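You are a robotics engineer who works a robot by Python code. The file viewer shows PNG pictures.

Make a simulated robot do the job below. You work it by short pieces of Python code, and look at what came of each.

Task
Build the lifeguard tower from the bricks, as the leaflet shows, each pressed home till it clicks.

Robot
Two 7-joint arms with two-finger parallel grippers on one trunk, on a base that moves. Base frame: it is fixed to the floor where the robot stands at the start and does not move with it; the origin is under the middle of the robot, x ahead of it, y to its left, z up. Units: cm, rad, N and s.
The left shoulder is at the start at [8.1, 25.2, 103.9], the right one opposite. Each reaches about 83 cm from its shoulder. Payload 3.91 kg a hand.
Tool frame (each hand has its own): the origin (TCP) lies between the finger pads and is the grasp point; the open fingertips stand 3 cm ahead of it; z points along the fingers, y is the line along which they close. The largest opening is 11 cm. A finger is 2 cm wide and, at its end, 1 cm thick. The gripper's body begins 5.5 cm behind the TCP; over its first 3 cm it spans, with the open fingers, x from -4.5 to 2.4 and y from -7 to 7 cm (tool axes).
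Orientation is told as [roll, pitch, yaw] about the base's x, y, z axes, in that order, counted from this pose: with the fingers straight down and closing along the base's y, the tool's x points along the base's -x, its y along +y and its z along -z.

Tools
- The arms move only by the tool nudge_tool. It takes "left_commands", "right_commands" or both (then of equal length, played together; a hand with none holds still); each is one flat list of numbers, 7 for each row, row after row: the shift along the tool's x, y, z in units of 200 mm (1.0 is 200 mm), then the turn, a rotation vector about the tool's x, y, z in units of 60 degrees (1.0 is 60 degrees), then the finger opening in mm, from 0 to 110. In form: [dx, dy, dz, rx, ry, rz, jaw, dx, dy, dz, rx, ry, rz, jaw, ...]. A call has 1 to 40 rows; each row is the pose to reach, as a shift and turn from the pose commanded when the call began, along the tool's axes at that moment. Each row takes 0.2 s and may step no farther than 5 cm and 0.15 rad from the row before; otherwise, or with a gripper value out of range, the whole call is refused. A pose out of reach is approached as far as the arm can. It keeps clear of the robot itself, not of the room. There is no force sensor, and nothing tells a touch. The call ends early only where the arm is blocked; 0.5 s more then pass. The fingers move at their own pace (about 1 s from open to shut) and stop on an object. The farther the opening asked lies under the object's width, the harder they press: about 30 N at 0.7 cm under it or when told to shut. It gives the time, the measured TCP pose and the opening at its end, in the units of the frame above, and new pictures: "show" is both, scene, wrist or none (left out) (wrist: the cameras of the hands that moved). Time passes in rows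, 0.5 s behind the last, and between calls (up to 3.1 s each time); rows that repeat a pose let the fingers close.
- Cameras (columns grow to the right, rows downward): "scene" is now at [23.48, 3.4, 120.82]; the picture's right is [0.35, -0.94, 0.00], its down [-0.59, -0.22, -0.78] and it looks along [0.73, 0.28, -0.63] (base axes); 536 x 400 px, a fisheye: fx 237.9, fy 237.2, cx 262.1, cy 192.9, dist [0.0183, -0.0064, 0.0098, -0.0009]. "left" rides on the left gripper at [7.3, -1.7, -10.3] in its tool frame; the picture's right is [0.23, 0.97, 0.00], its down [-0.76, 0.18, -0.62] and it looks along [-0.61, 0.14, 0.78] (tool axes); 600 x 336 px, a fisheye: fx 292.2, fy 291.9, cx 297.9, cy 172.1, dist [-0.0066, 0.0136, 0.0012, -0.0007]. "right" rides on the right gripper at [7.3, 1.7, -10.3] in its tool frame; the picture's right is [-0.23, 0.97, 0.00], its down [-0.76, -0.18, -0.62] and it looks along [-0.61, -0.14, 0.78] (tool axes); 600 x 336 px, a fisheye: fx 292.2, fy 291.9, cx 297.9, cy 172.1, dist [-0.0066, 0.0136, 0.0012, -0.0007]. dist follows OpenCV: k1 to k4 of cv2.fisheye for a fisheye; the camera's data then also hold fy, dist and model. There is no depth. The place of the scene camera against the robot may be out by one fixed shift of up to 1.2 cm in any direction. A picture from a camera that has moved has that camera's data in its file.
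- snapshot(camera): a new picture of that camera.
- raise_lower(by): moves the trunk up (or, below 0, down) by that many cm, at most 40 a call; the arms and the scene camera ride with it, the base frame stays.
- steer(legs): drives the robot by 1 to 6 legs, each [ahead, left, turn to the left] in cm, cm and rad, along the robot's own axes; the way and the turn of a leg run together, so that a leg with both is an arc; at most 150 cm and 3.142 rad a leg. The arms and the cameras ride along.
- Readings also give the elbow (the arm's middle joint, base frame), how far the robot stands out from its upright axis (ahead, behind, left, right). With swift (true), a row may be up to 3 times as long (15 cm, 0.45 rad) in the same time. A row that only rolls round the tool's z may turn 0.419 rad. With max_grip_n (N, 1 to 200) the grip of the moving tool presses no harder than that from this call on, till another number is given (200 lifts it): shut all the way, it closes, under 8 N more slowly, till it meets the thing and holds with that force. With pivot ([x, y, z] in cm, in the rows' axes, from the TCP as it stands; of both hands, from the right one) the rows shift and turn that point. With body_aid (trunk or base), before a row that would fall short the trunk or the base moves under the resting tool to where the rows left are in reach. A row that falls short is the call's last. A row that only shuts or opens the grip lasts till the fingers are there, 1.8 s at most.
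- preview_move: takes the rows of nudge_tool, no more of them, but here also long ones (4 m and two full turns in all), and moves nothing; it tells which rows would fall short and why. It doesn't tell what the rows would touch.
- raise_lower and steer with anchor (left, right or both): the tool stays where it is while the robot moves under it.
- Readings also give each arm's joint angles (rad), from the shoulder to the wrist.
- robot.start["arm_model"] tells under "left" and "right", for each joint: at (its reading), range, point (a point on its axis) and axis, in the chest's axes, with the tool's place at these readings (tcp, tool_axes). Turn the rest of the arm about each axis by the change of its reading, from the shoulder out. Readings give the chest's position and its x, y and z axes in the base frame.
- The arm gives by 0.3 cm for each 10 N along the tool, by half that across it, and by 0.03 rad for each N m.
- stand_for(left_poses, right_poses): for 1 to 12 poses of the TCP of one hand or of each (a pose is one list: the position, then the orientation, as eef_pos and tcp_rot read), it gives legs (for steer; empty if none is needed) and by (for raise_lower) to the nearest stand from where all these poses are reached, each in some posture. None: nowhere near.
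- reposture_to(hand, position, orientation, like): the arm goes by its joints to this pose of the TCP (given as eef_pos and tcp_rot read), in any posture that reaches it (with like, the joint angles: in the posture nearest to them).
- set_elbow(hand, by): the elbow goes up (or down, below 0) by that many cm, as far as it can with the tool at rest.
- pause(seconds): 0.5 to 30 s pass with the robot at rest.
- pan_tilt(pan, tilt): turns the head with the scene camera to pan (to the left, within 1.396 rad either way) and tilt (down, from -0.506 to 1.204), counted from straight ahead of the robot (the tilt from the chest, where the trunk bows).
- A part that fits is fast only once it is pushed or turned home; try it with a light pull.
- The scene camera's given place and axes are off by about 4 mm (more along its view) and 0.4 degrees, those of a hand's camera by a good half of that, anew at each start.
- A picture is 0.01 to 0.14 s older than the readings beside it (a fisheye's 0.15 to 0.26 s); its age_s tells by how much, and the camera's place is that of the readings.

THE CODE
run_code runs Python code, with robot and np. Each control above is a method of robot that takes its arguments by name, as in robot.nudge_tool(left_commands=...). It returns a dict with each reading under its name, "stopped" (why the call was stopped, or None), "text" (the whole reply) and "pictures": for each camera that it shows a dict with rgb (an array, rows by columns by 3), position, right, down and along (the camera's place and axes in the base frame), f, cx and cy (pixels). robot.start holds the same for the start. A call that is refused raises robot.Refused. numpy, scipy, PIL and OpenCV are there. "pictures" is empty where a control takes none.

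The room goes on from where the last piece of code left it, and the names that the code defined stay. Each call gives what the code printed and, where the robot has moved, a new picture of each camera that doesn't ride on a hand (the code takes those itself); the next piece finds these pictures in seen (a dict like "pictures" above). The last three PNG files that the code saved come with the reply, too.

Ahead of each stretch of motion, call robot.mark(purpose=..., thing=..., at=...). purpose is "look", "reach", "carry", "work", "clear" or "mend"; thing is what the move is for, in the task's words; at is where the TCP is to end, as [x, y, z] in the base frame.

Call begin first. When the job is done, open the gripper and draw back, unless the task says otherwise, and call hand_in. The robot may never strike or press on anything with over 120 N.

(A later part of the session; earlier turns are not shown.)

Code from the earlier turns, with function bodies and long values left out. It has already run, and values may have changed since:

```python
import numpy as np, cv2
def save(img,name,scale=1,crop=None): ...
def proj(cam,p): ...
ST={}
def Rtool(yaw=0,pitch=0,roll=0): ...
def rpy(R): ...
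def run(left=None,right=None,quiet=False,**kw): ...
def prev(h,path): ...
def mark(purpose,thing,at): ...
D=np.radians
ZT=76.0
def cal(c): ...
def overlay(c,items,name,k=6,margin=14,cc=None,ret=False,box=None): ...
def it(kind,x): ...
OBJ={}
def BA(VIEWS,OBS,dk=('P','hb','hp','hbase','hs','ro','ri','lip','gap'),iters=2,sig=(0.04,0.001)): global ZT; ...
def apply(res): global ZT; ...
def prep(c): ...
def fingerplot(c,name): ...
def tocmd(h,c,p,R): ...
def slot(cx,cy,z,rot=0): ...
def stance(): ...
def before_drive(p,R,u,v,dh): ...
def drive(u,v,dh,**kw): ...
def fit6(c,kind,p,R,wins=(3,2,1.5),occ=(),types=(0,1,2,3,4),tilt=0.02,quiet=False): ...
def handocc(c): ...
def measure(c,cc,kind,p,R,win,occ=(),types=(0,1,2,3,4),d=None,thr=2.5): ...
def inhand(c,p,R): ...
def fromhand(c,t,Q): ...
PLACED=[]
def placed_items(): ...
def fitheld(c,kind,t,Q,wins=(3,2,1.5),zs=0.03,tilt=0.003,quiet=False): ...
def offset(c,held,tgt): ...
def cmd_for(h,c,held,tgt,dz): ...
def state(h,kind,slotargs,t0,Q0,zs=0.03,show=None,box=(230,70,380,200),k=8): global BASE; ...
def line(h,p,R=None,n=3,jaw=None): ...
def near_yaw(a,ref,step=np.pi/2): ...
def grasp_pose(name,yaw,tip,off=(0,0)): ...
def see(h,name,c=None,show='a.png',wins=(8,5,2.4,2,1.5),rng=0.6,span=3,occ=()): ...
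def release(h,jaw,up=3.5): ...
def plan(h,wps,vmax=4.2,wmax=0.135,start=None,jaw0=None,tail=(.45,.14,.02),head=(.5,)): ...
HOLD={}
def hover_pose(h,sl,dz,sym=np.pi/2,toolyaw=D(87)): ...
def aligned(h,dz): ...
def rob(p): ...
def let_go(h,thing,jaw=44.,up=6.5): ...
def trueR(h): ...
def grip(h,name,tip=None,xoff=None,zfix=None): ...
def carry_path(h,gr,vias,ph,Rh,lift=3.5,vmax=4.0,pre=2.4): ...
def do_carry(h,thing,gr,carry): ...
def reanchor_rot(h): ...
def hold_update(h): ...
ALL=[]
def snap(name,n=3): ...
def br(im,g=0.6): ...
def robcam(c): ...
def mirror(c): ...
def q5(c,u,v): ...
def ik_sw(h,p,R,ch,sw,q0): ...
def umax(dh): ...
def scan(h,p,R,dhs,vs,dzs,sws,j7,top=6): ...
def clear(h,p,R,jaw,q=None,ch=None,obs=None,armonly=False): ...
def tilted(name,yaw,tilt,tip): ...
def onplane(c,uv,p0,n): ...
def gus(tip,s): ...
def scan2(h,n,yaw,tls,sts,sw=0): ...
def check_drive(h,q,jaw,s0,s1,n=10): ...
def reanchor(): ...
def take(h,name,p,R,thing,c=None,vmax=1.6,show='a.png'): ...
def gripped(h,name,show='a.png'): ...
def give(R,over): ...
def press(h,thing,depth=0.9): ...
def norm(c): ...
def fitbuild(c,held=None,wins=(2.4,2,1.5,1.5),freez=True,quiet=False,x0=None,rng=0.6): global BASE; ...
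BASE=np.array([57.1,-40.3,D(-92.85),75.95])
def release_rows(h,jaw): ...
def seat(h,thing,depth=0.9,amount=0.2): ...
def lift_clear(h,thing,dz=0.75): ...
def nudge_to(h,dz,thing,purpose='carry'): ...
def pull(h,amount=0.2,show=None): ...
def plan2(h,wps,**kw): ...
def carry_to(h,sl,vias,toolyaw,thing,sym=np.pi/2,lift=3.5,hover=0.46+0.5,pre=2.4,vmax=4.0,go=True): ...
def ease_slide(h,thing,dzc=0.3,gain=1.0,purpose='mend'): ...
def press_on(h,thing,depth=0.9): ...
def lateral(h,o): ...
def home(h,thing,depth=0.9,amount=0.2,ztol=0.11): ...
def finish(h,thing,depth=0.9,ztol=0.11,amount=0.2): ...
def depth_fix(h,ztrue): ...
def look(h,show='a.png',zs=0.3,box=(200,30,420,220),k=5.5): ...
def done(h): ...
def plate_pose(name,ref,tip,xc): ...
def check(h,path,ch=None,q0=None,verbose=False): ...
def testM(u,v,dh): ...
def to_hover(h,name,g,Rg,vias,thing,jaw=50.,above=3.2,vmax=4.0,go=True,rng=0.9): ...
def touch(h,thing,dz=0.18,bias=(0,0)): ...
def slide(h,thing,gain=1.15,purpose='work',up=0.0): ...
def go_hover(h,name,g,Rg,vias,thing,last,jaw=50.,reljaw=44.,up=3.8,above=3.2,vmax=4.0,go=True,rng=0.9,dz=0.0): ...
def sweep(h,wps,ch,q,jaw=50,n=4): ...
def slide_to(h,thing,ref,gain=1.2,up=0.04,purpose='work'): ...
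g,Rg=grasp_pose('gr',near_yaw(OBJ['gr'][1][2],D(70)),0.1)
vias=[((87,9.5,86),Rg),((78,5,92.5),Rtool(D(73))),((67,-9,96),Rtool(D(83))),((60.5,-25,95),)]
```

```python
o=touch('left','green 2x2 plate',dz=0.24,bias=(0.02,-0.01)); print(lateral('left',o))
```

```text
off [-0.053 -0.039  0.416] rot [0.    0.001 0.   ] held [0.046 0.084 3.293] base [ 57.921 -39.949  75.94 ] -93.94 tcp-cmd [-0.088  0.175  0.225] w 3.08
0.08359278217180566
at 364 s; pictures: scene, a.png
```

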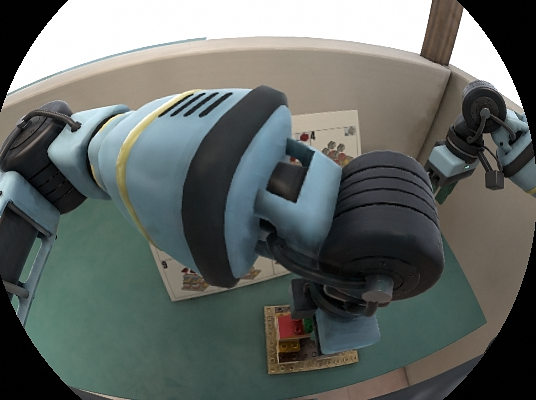

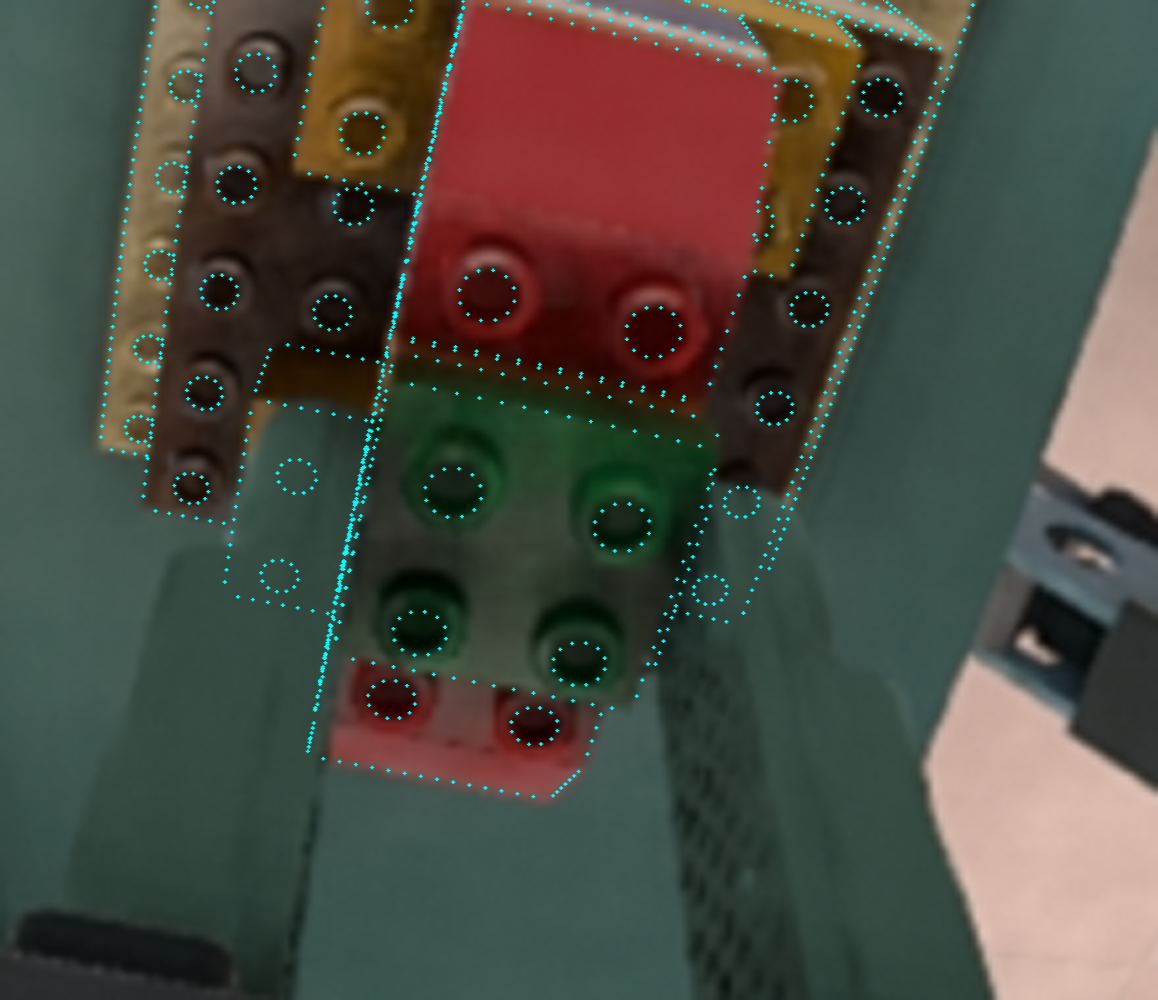

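```python
o=slide_to('left','green 2x2 plate',(-0.003,0.003),gain=1.2,up=0.04)
```

```text
left t=364.6 pos [ 57.927 -38.48   91.21 ] rpy [0.004 0.003 1.503] err [-0.29  -0.005  0.226] [-0.002  0.004 -0.001] w 3.08 q [2.309, -0.033, -1.517, 1.951, -1.405, 1.553, 0.417]
  off [-0.002 -0.011  0.393] rot [-0.     0.003 -0.   ] held [0.063 0.082 3.262] base [ 57.926 -39.94   76.063] -93.99 tcp-cmd [-0.089  0.181  0.254] w 3.08
at 365 s; pictures: scene, a.png
```

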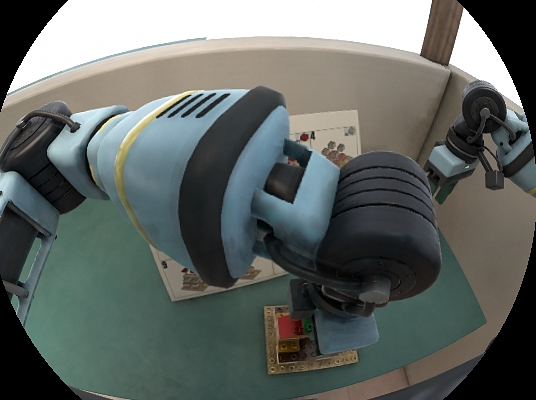

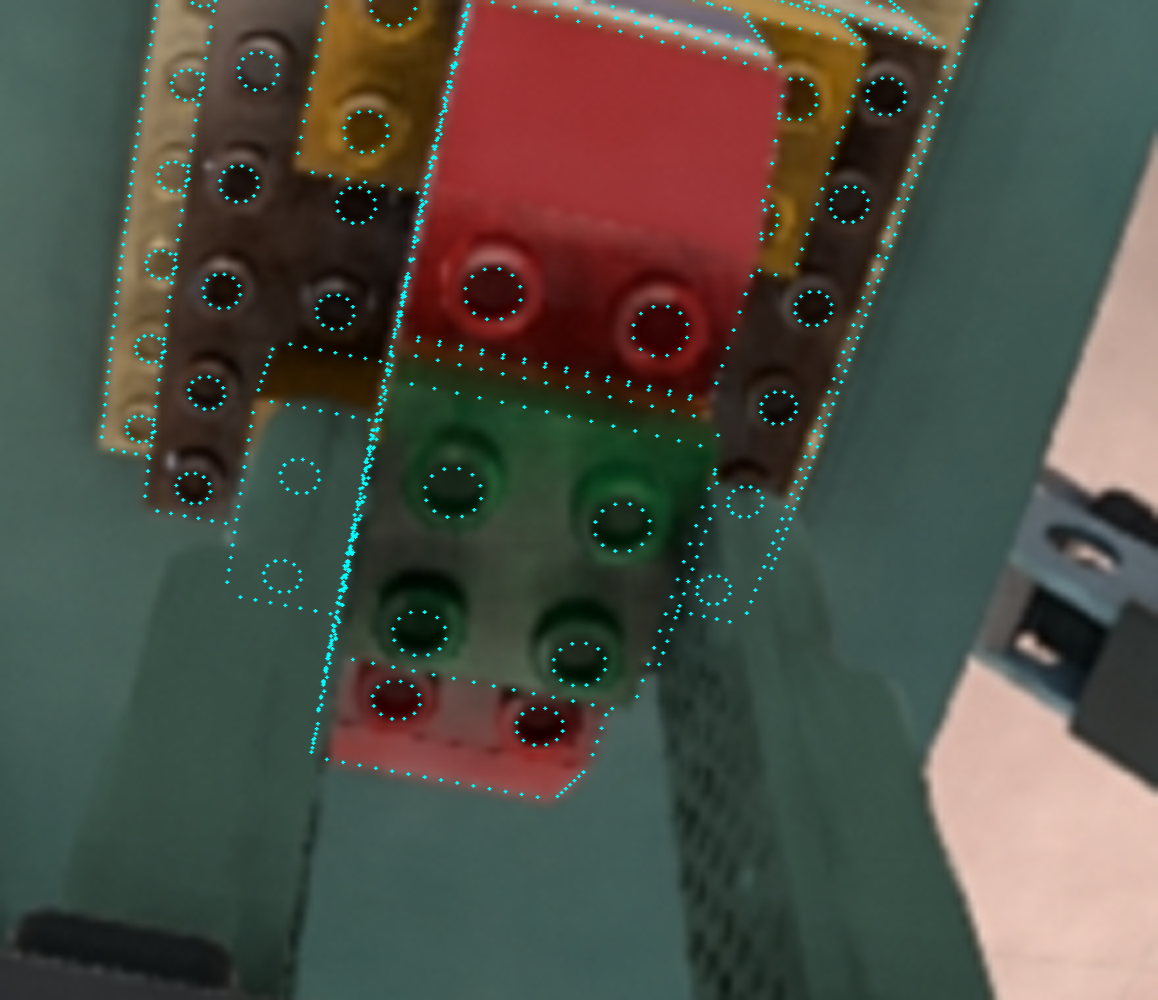

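```python
ok=home('left','green 2x2 plate',depth=0.95,amount=0.32,ztol=0.12)
```

```text
left t=365.7 pos [ 58.077 -38.354  90.62 ] rpy [0.001 0.001 1.501] err [-0.14   0.122  0.878] [-0.     0.001 -0.003] w 3.08 q [2.302, -0.037, -1.525, 1.948, -1.414, 1.552, 0.417]
  off [-0.003  0.008 -0.008] rot [0.002 0.001 0.001] held [0.038 0.076 3.299] base [ 57.976 -39.898  75.909] -93.85 tcp-cmd [-0.056  0.21   0.978] w 3.08
left t=366.6 pos [ 58.105 -38.471  91.21 ] rpy [0.002 0.002 1.501] err [-0.112  0.004  0.186] [-0.001  0.002 -0.003] w 3.08 q [2.307, -0.033, -1.517, 1.946, -1.405, 1.557, 0.412]
  off [ 0.004  0.014 -0.006] rot [ 0.002  0.003 -0.   ] held [0.031 0.085 3.306] base [ 58.088 -39.958  76.311] -93.87 tcp-cmd [0.08  0.15  0.107] w 3.08
SEATED ('gr', 'p22', 4, 4, 10.88, 1.5707963267948966)
at 367 s; pictures: scene, a.png, d.png
```

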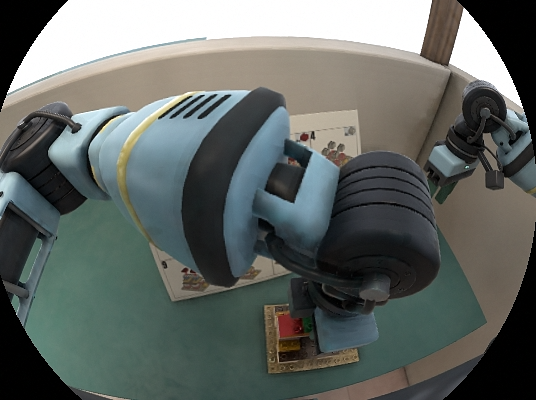

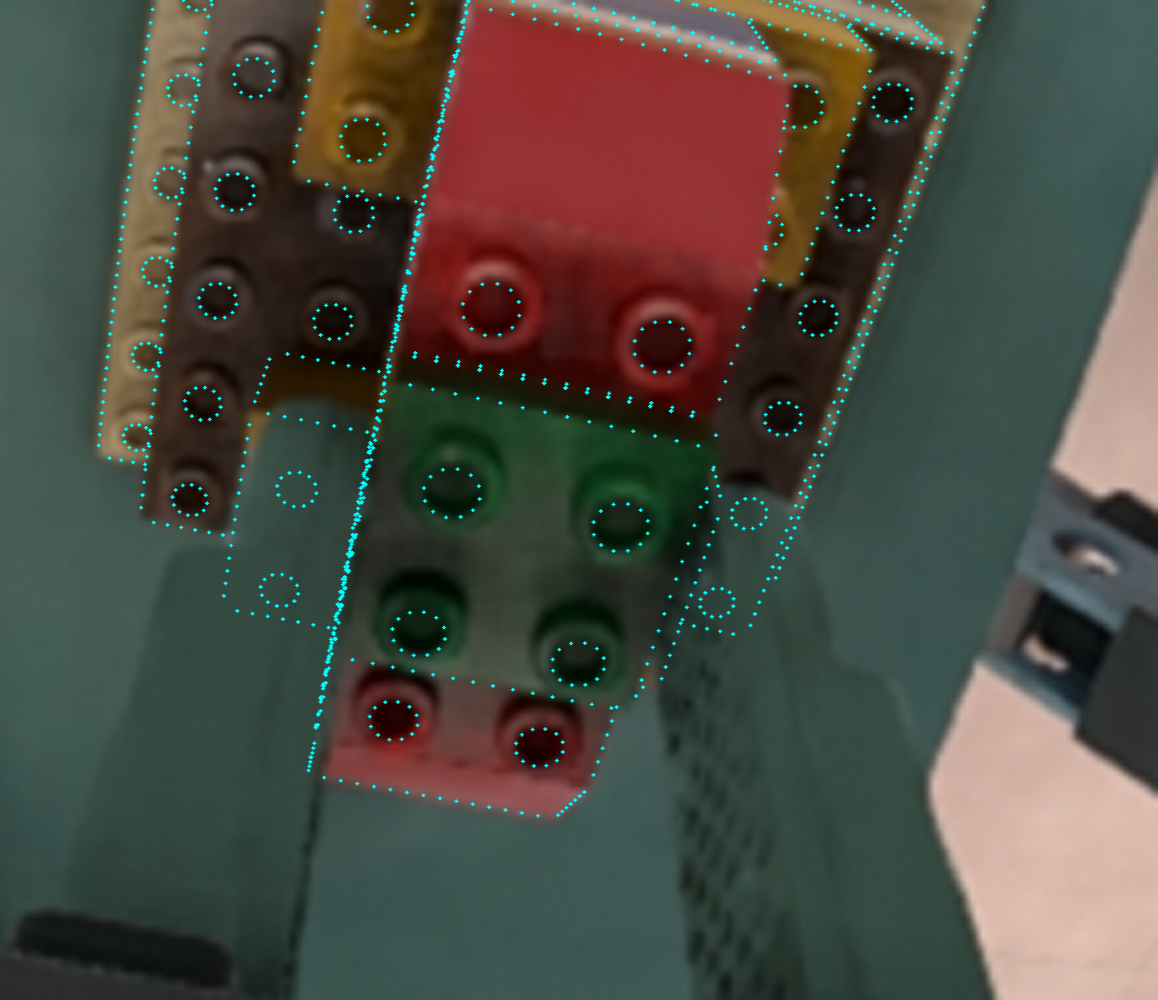

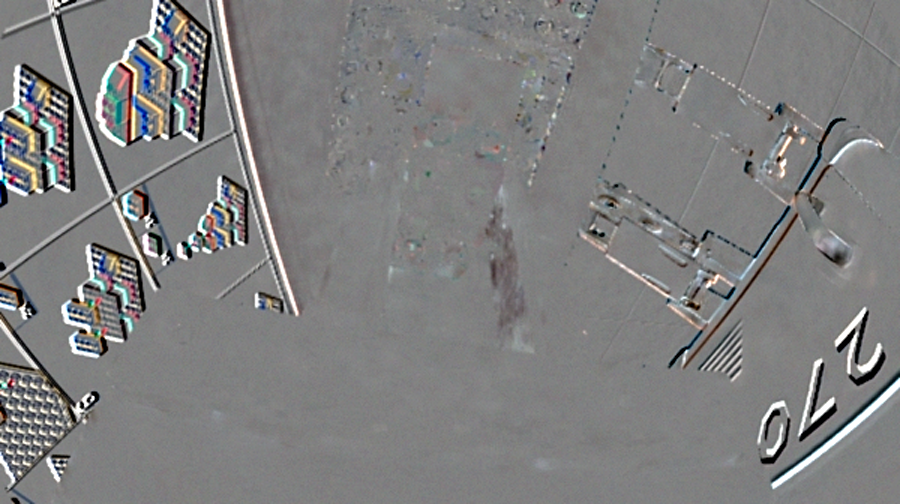

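```python
h='left'
rel=[(p+[0,0,-0.16],R,j) for p,R,j in release_rows(h,50.)]; rel=[rel[0]]+rel; p,R,_=rel[-1]; BASE[3]=ZT+0.05
path=plan(h,[(p+[0,0,4.0],R,50.),((60.5,-25,96.5),Rtool(D(86)),60.),((67,-9,96.5),Rtool(D(84)),70.),((72,3,95),Rtool(D(82)),70.)],vmax=4.0,start=(p,R),jaw0=50.,tail=(.45,.1))
q=check(h,path); t=prev(h,rel+path); print(t)
if 'every row' in t:
    mark('clear','lifeguard tower',path[-1][0]); run(left=rel+path)
```

```text
left 15 rows {'leaf': (4.6, 'fing', 9), 'wall': (30.3, 'wrist', 14)} ikerr 0.00 q [ 2.206  1.239 -1.325  2.125 -1.394  1.814 -0.73 ] elbow [ 53.017  26.01  106.085]
every row is in reach
left t=370.7 pos [71.924  2.929 95.01 ] rpy [-0.001  0.004  1.43 ] err [-0.076 -0.071  0.01 ] [-0.004 -0.    -0.002] w 6.98 q [2.159, 1.237, -1.269, 2.129, -1.398, 1.827, -0.728]
at 371 s; pictures: scene
```

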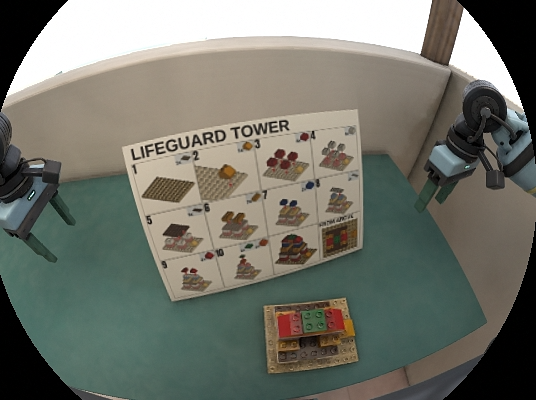

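```python
cs=snap('scene',6); save(cs['rgb'][200:390,150:380],'a.png',5)
cr=snap('right',4); cl=snap('left',4)
save(np.vstack([cr['rgb'],cl['rgb']]),'b.png',1.8)
items=[it('base',BASE)]+placed_items()
overlay(cs,items,'c.png',9,12)
for p in PLACED: print(p)
print(BASE)
```

```text
('ys', 'slope', 9, 4, 0, 0)
('r1', 'b22', 6, 6, 0, 1.5707963267948966)
('r2', 'b22', 6, 2, 0, 1.5707963267948966)
('r3', 'b22', 2, 2, 0, 1.5707963267948966)
('r4', 'b22', 2, 6, 0, 1.5707963267948966)
('w1', 'b22', 2, 2, 1.92, 1.5707963267948966)
('w2', 'b22', 2, 6, 1.92, 1.5707963267948966)
('w3', 'b22', 6, 2, 1.92, 1.5707963267948966)
('w4', 'b22', 6, 6, 1.92, 1.5707963267948966)
('br2', 'p36', 4, 2.5, 3.84, 3.141592653589793)
('br1', 'p36', 4, 5.5, 3.84, 0.0)
('y4', 'b24', 2, 4, 4.48, 0.0)
('y4b', 'b24', 6, 4, 4.48, 0.0)
('bl1', 'b22', 6, 4, 6.4, 0.0)
('bl2', 'b22', 2, 4, 6.4, 0.0)
('wp', 'p26', 4, 4, 8.32, 3.141592653589793)
('rs1', 'slope', 6, 4, 8.96, 0.0)
('rs2', 'slope', 2, 4, 8.96, 3.141592653589793)
('or', 'b22', 4, 4, 8.96, 1.5707963267948966)
('gr', 'p22', 4, 4, 10.88, 1.5707963267948966)
[ 58.088 -39.958  -1.638  75.911]
at 371 s; pictures: a.png, b.png, c.png
```

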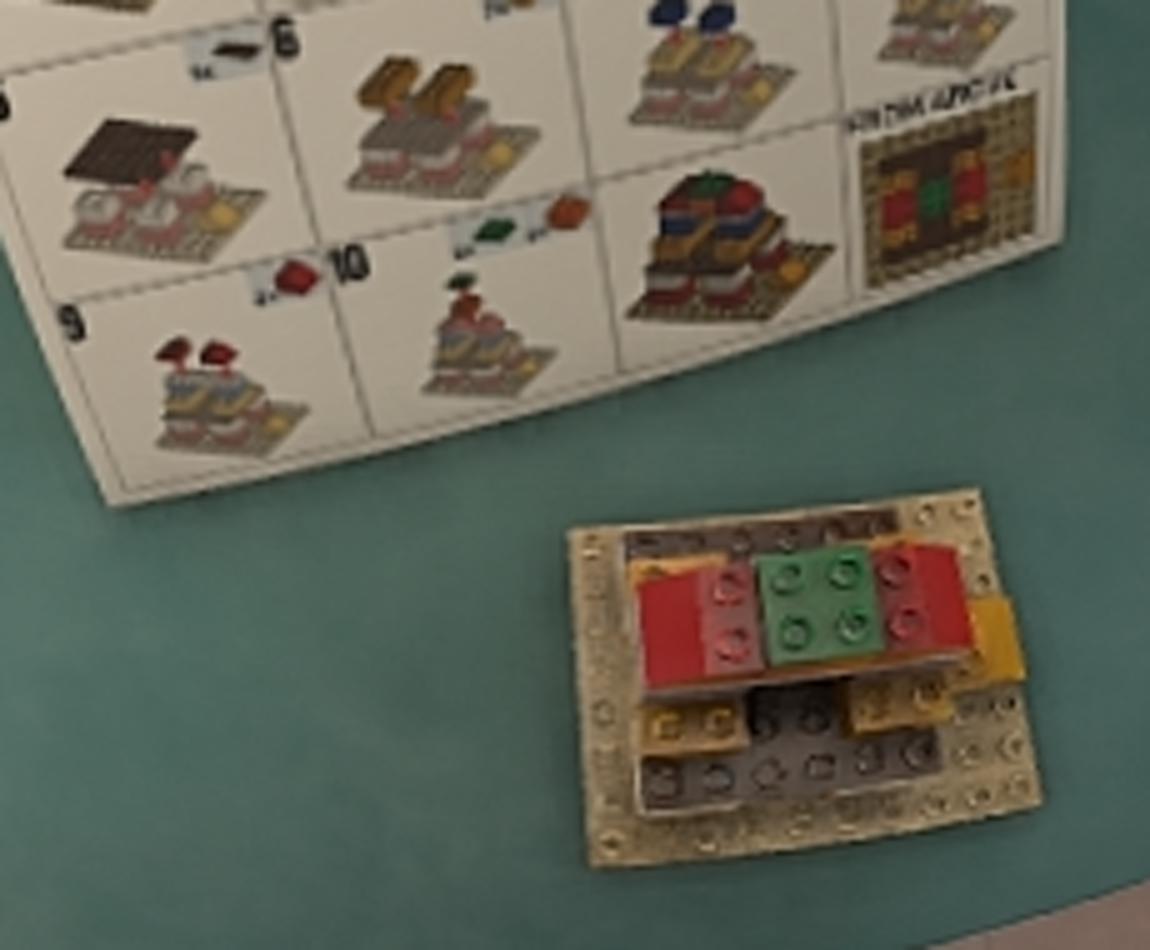

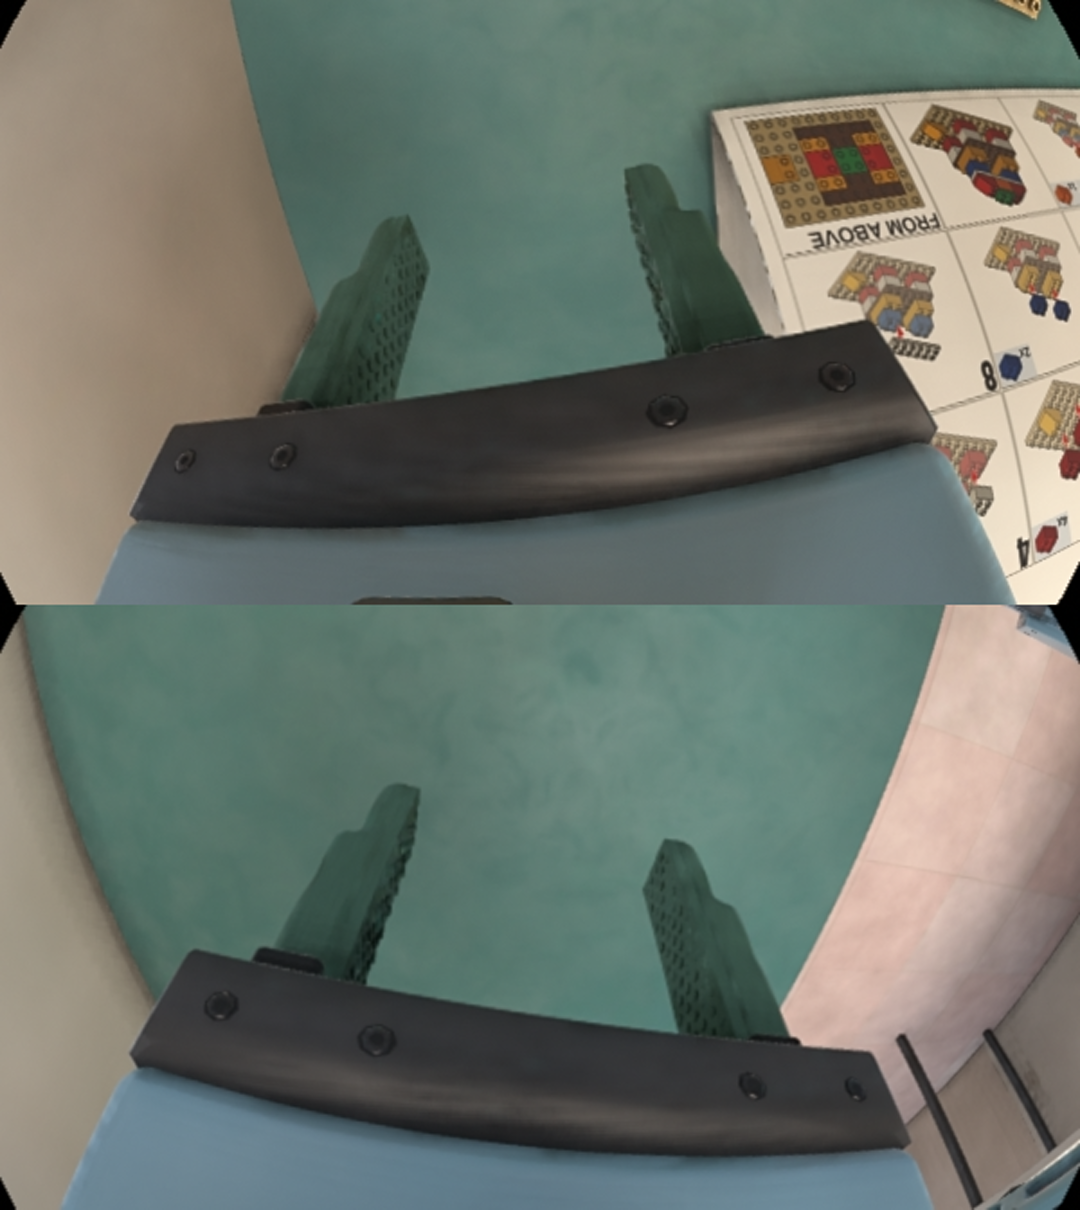

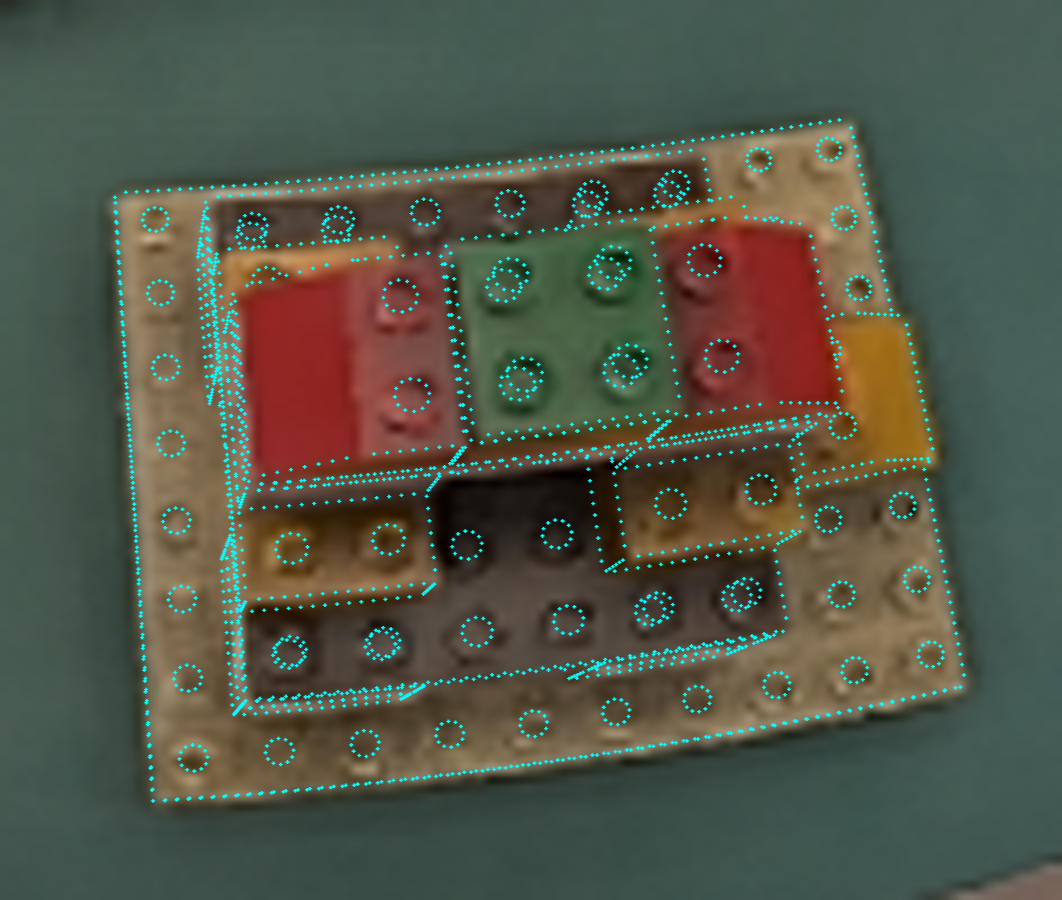

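```python
A=np.array([67.4,-14.5,ZT]); B=np.array([74.8,-56.6,ZT]); C=np.array([81.7,-12.2,102.7])
def LP(s,t): return A+np.multiply.outer(s,B-A)+np.multiply.outer(t,C-A)
S,T=np.meshgrid(np.linspace(0.0,0.32,640),np.linspace(0.66,0.28,560)); X=LP(S,T).reshape(-1,3)
cand=[]
for i,c in enumerate(ALL):
    try:
        cc=cal(c); P=proj(cc,LP(np.array([0.2,0.25,0.2,0.1]),np.array([0.55,0.55,0.5,0.45])))
    except Exception as e: continue
    Hh,Ww=c['rgb'].shape[:2]
    if ((LP(np.array([0.2]),np.array([0.55]))[0]-cc['position'])@cc['along'])<=0: continue
    if (P.min()<2) or P[:,0].max()>Ww-2 or P[:,1].max()>Hh-2: continue
    a=P[1]-P[0]; b=P[2]-P[0]; ar=abs(a[0]*b[1]-a[1]*b[0])
    px=c['rgb'][int(P[3,1])-4:int(P[3,1])+5,int(P[3,0])-4:int(P[3,0])+5].astype(float)
    cand.append((ar,i,c['name'],px.std(axis=(0,1)).mean()))
cand=[x for x in sorted(cand,reverse=True) if x[3]>8]; print(len(ALL),cand[:12])
ims=[]
for ar,i,n,s in cand[:12:3]:
    P=proj(cal(ALL[i]),X).reshape(560,640,2).astype(np.float32); ims.append(cv2.remap(ALL[i]['rgb'].astype(np.uint8),P[...,0],P[...,1],cv2.INTER_CUBIC))
while len(ims)<4: ims.append(np.zeros_like(ims[0]))
save(np.vstack([np.hstack(ims[:2]),np.hstack(ims[2:4])]),'a.png',1)
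```

```text
138 [(np.float64(246.59633054093695), 134, 'left', np.float64(9.533988311124245)), (np.float64(246.39845889411203), 132, 'left', np.float64(10.762139140747516)), (np.float64(245.63750957818536), 131, 'left', np.float64(8.71290095097134)), (np.float64(245.62964611361792), 130, 'left', np.float64(12.492858384468244)), (np.float64(239.92975179599955), 122, 'left', np.float64(14.361064752043537)), (np.float64(194.00415502198365), 57, 'left', np.float64(19.74185660345317)), (np.float64(192.97839000351138), 56, 'left', np.float64(16.172795728204196)), (np.float64(191.70752818694766), 59, 'left', np.float64(18.749551707101173)), (np.float64(191.05691304180817), 52, 'left', np.float64(20.189713122784724)), (np.float64(190.6997940327134), 58, 'left', np.float64(18.237123451571165)), (np.float64(190.32895364273546), 54, 'left', np.float64(20.404307539834537)), (np.float64(189.79682917697738), 55, 'left', np.float64(19.119969221772518))]
at 371 s; pictures: a.png
```

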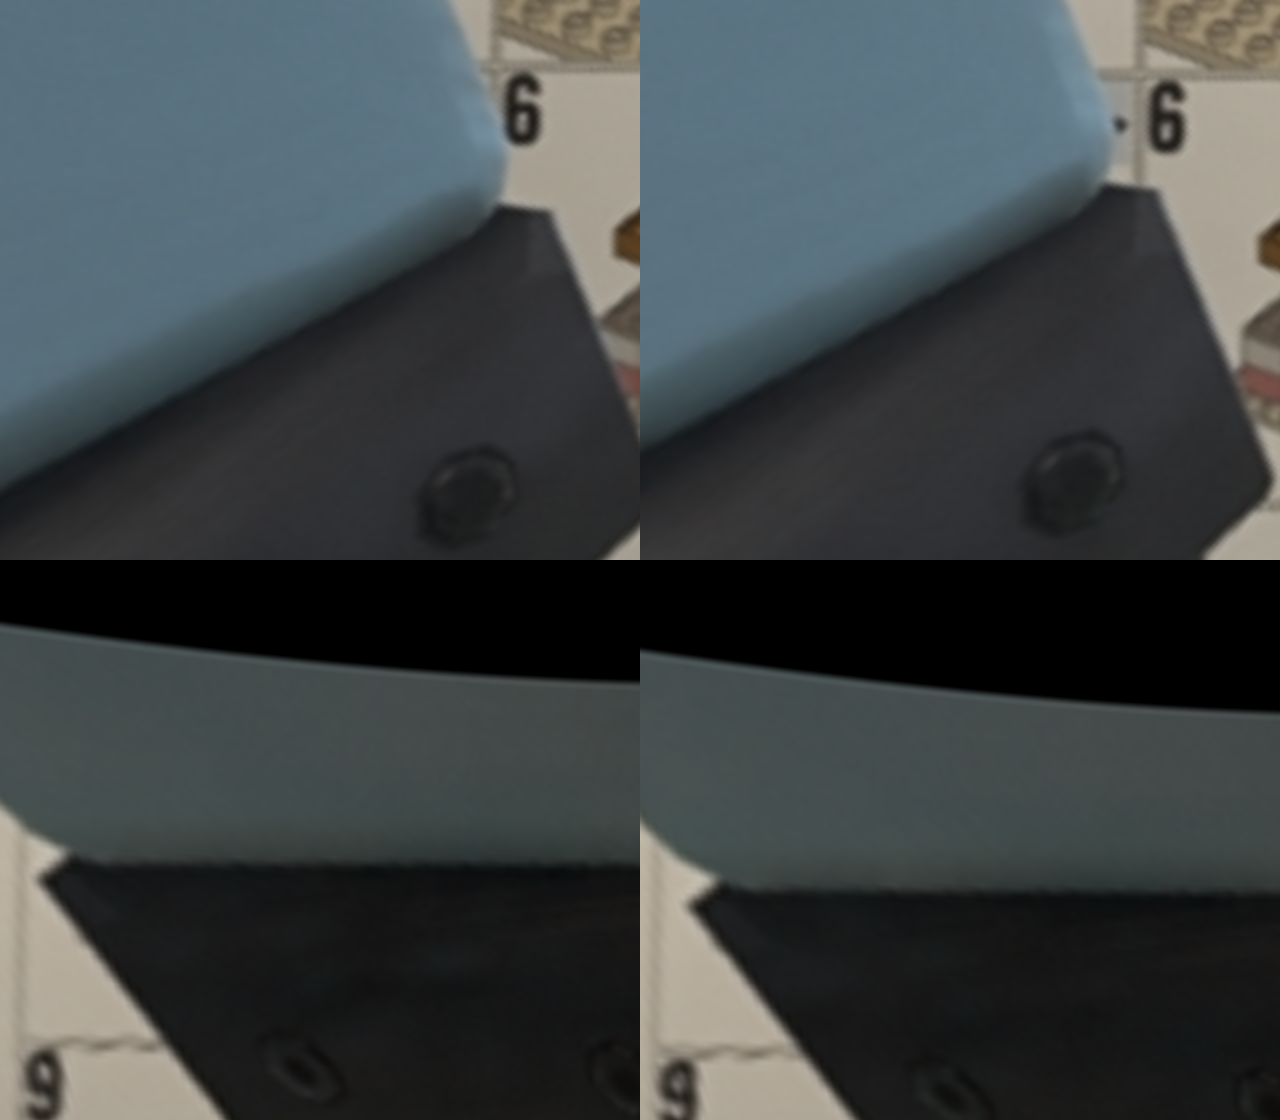

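```python
cand=[]
for i,c in enumerate(ALL):
    try: cc=cal(c)
    except Exception: continue
    pts=LP(np.array([0.2,0.25,0.2,0.12,0.235,0.05]),np.array([0.55,0.55,0.5,0.59,0.5,0.5]))
    if ((pts[0]-cc['position'])@cc['along'])<=0 or (cc['position']-A)@np.cross(B-A,C-A)*np.sign(-np.cross(B-A,C-A)[0])<0: continue
    P=proj(cc,pts); Hh,Ww=c['rgb'].shape[:2]
    if (P.min()<2) or P[:,0].max()>Ww-2 or P[:,1].max()>Hh-2: continue
    col=np.array([c['rgb'][int(v),int(u)] for u,v in P[3:]]).astype(float)
    if (col[:,0]<105).any() or (col[:,0]<col[:,2]).any(): continue
    a=P[1]-P[0]; b=P[2]-P[0]; cand.append((round(float(abs(a[0]*b[1]-a[1]*b[0])),0),i,c['name']))
cand.sort(reverse=True); print(cand[:30])
sel=[]
for x in cand:
    if all(np.linalg.norm(cal(ALL[x[1]])['position']-cal(ALL[y[1]])['position'])>3 for y in sel): sel.append(x)
ims=[]
for ar,i,n in sel[:4]:
    P=proj(cal(ALL[i]),X).reshape(560,640,2).astype(np.float32); im=cv2.remap(ALL[i]['rgb'].astype(np.uint8),P[...,0],P[...,1],cv2.INTER_CUBIC); ims.append((255*(im/255.)**0.7).astype(np.uint8))
while len(ims)<4: ims.append(np.zeros_like(ims[0]))
print(sel[:4]); save(np.vstack([np.hstack(ims[:2]),np.hstack(ims[2:4])]),'a.png',1)
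```

```text
[(113.0, 17, 'scene'), (113.0, 15, 'scene'), (107.0, 135, 'scene')]
[(113.0, 17, 'scene'), (107.0, 135, 'scene')]
at 371 s; pictures: a.png
```

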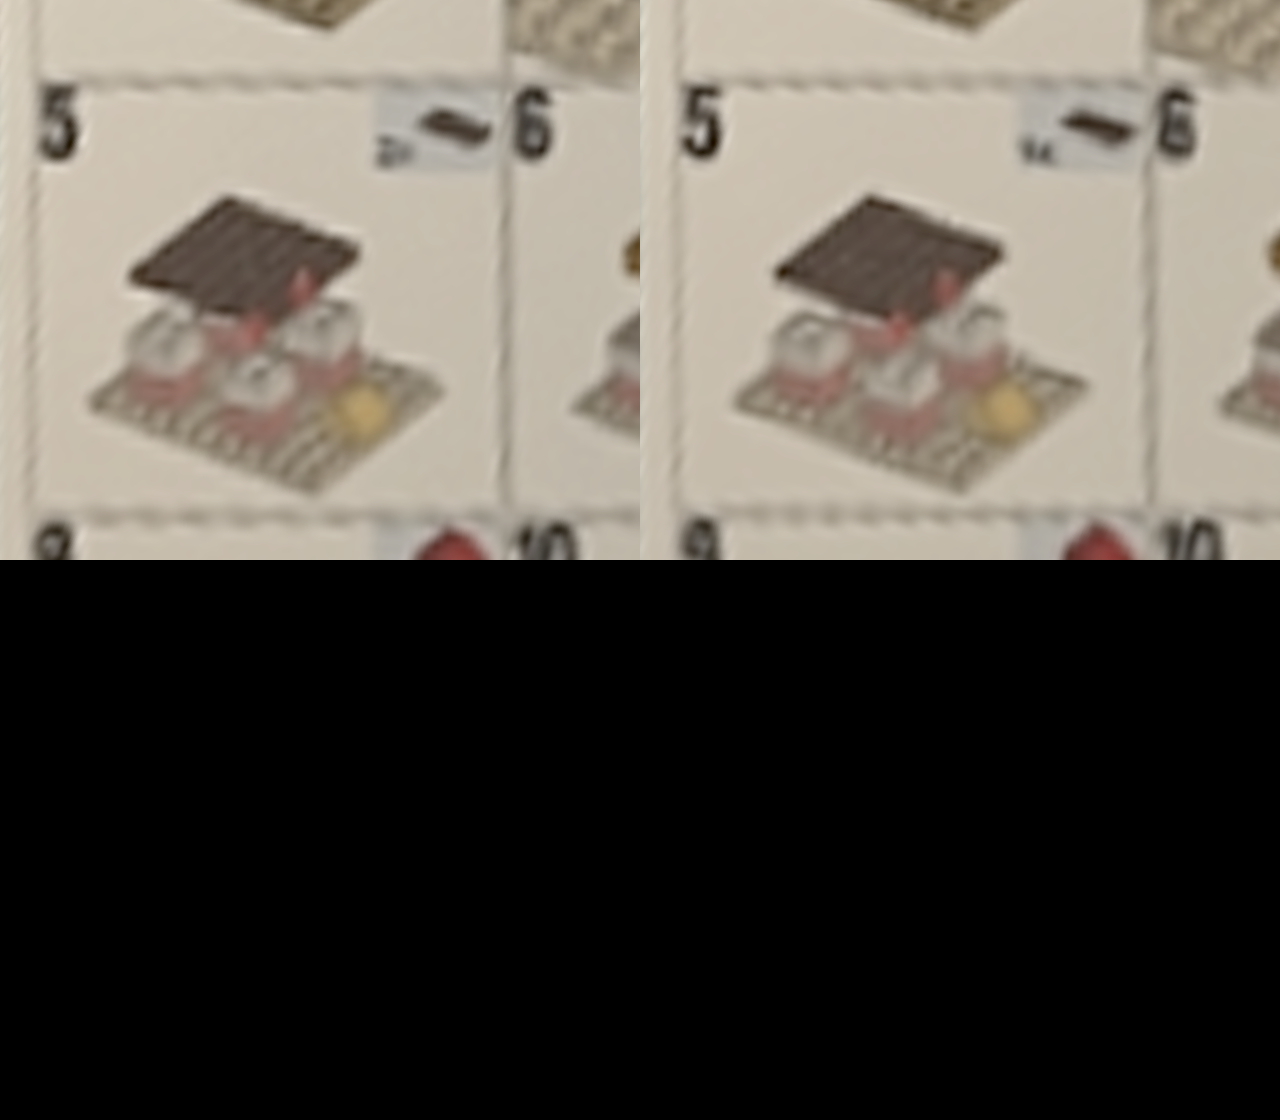

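Request:
hand_in()

```text
Handed in.
```

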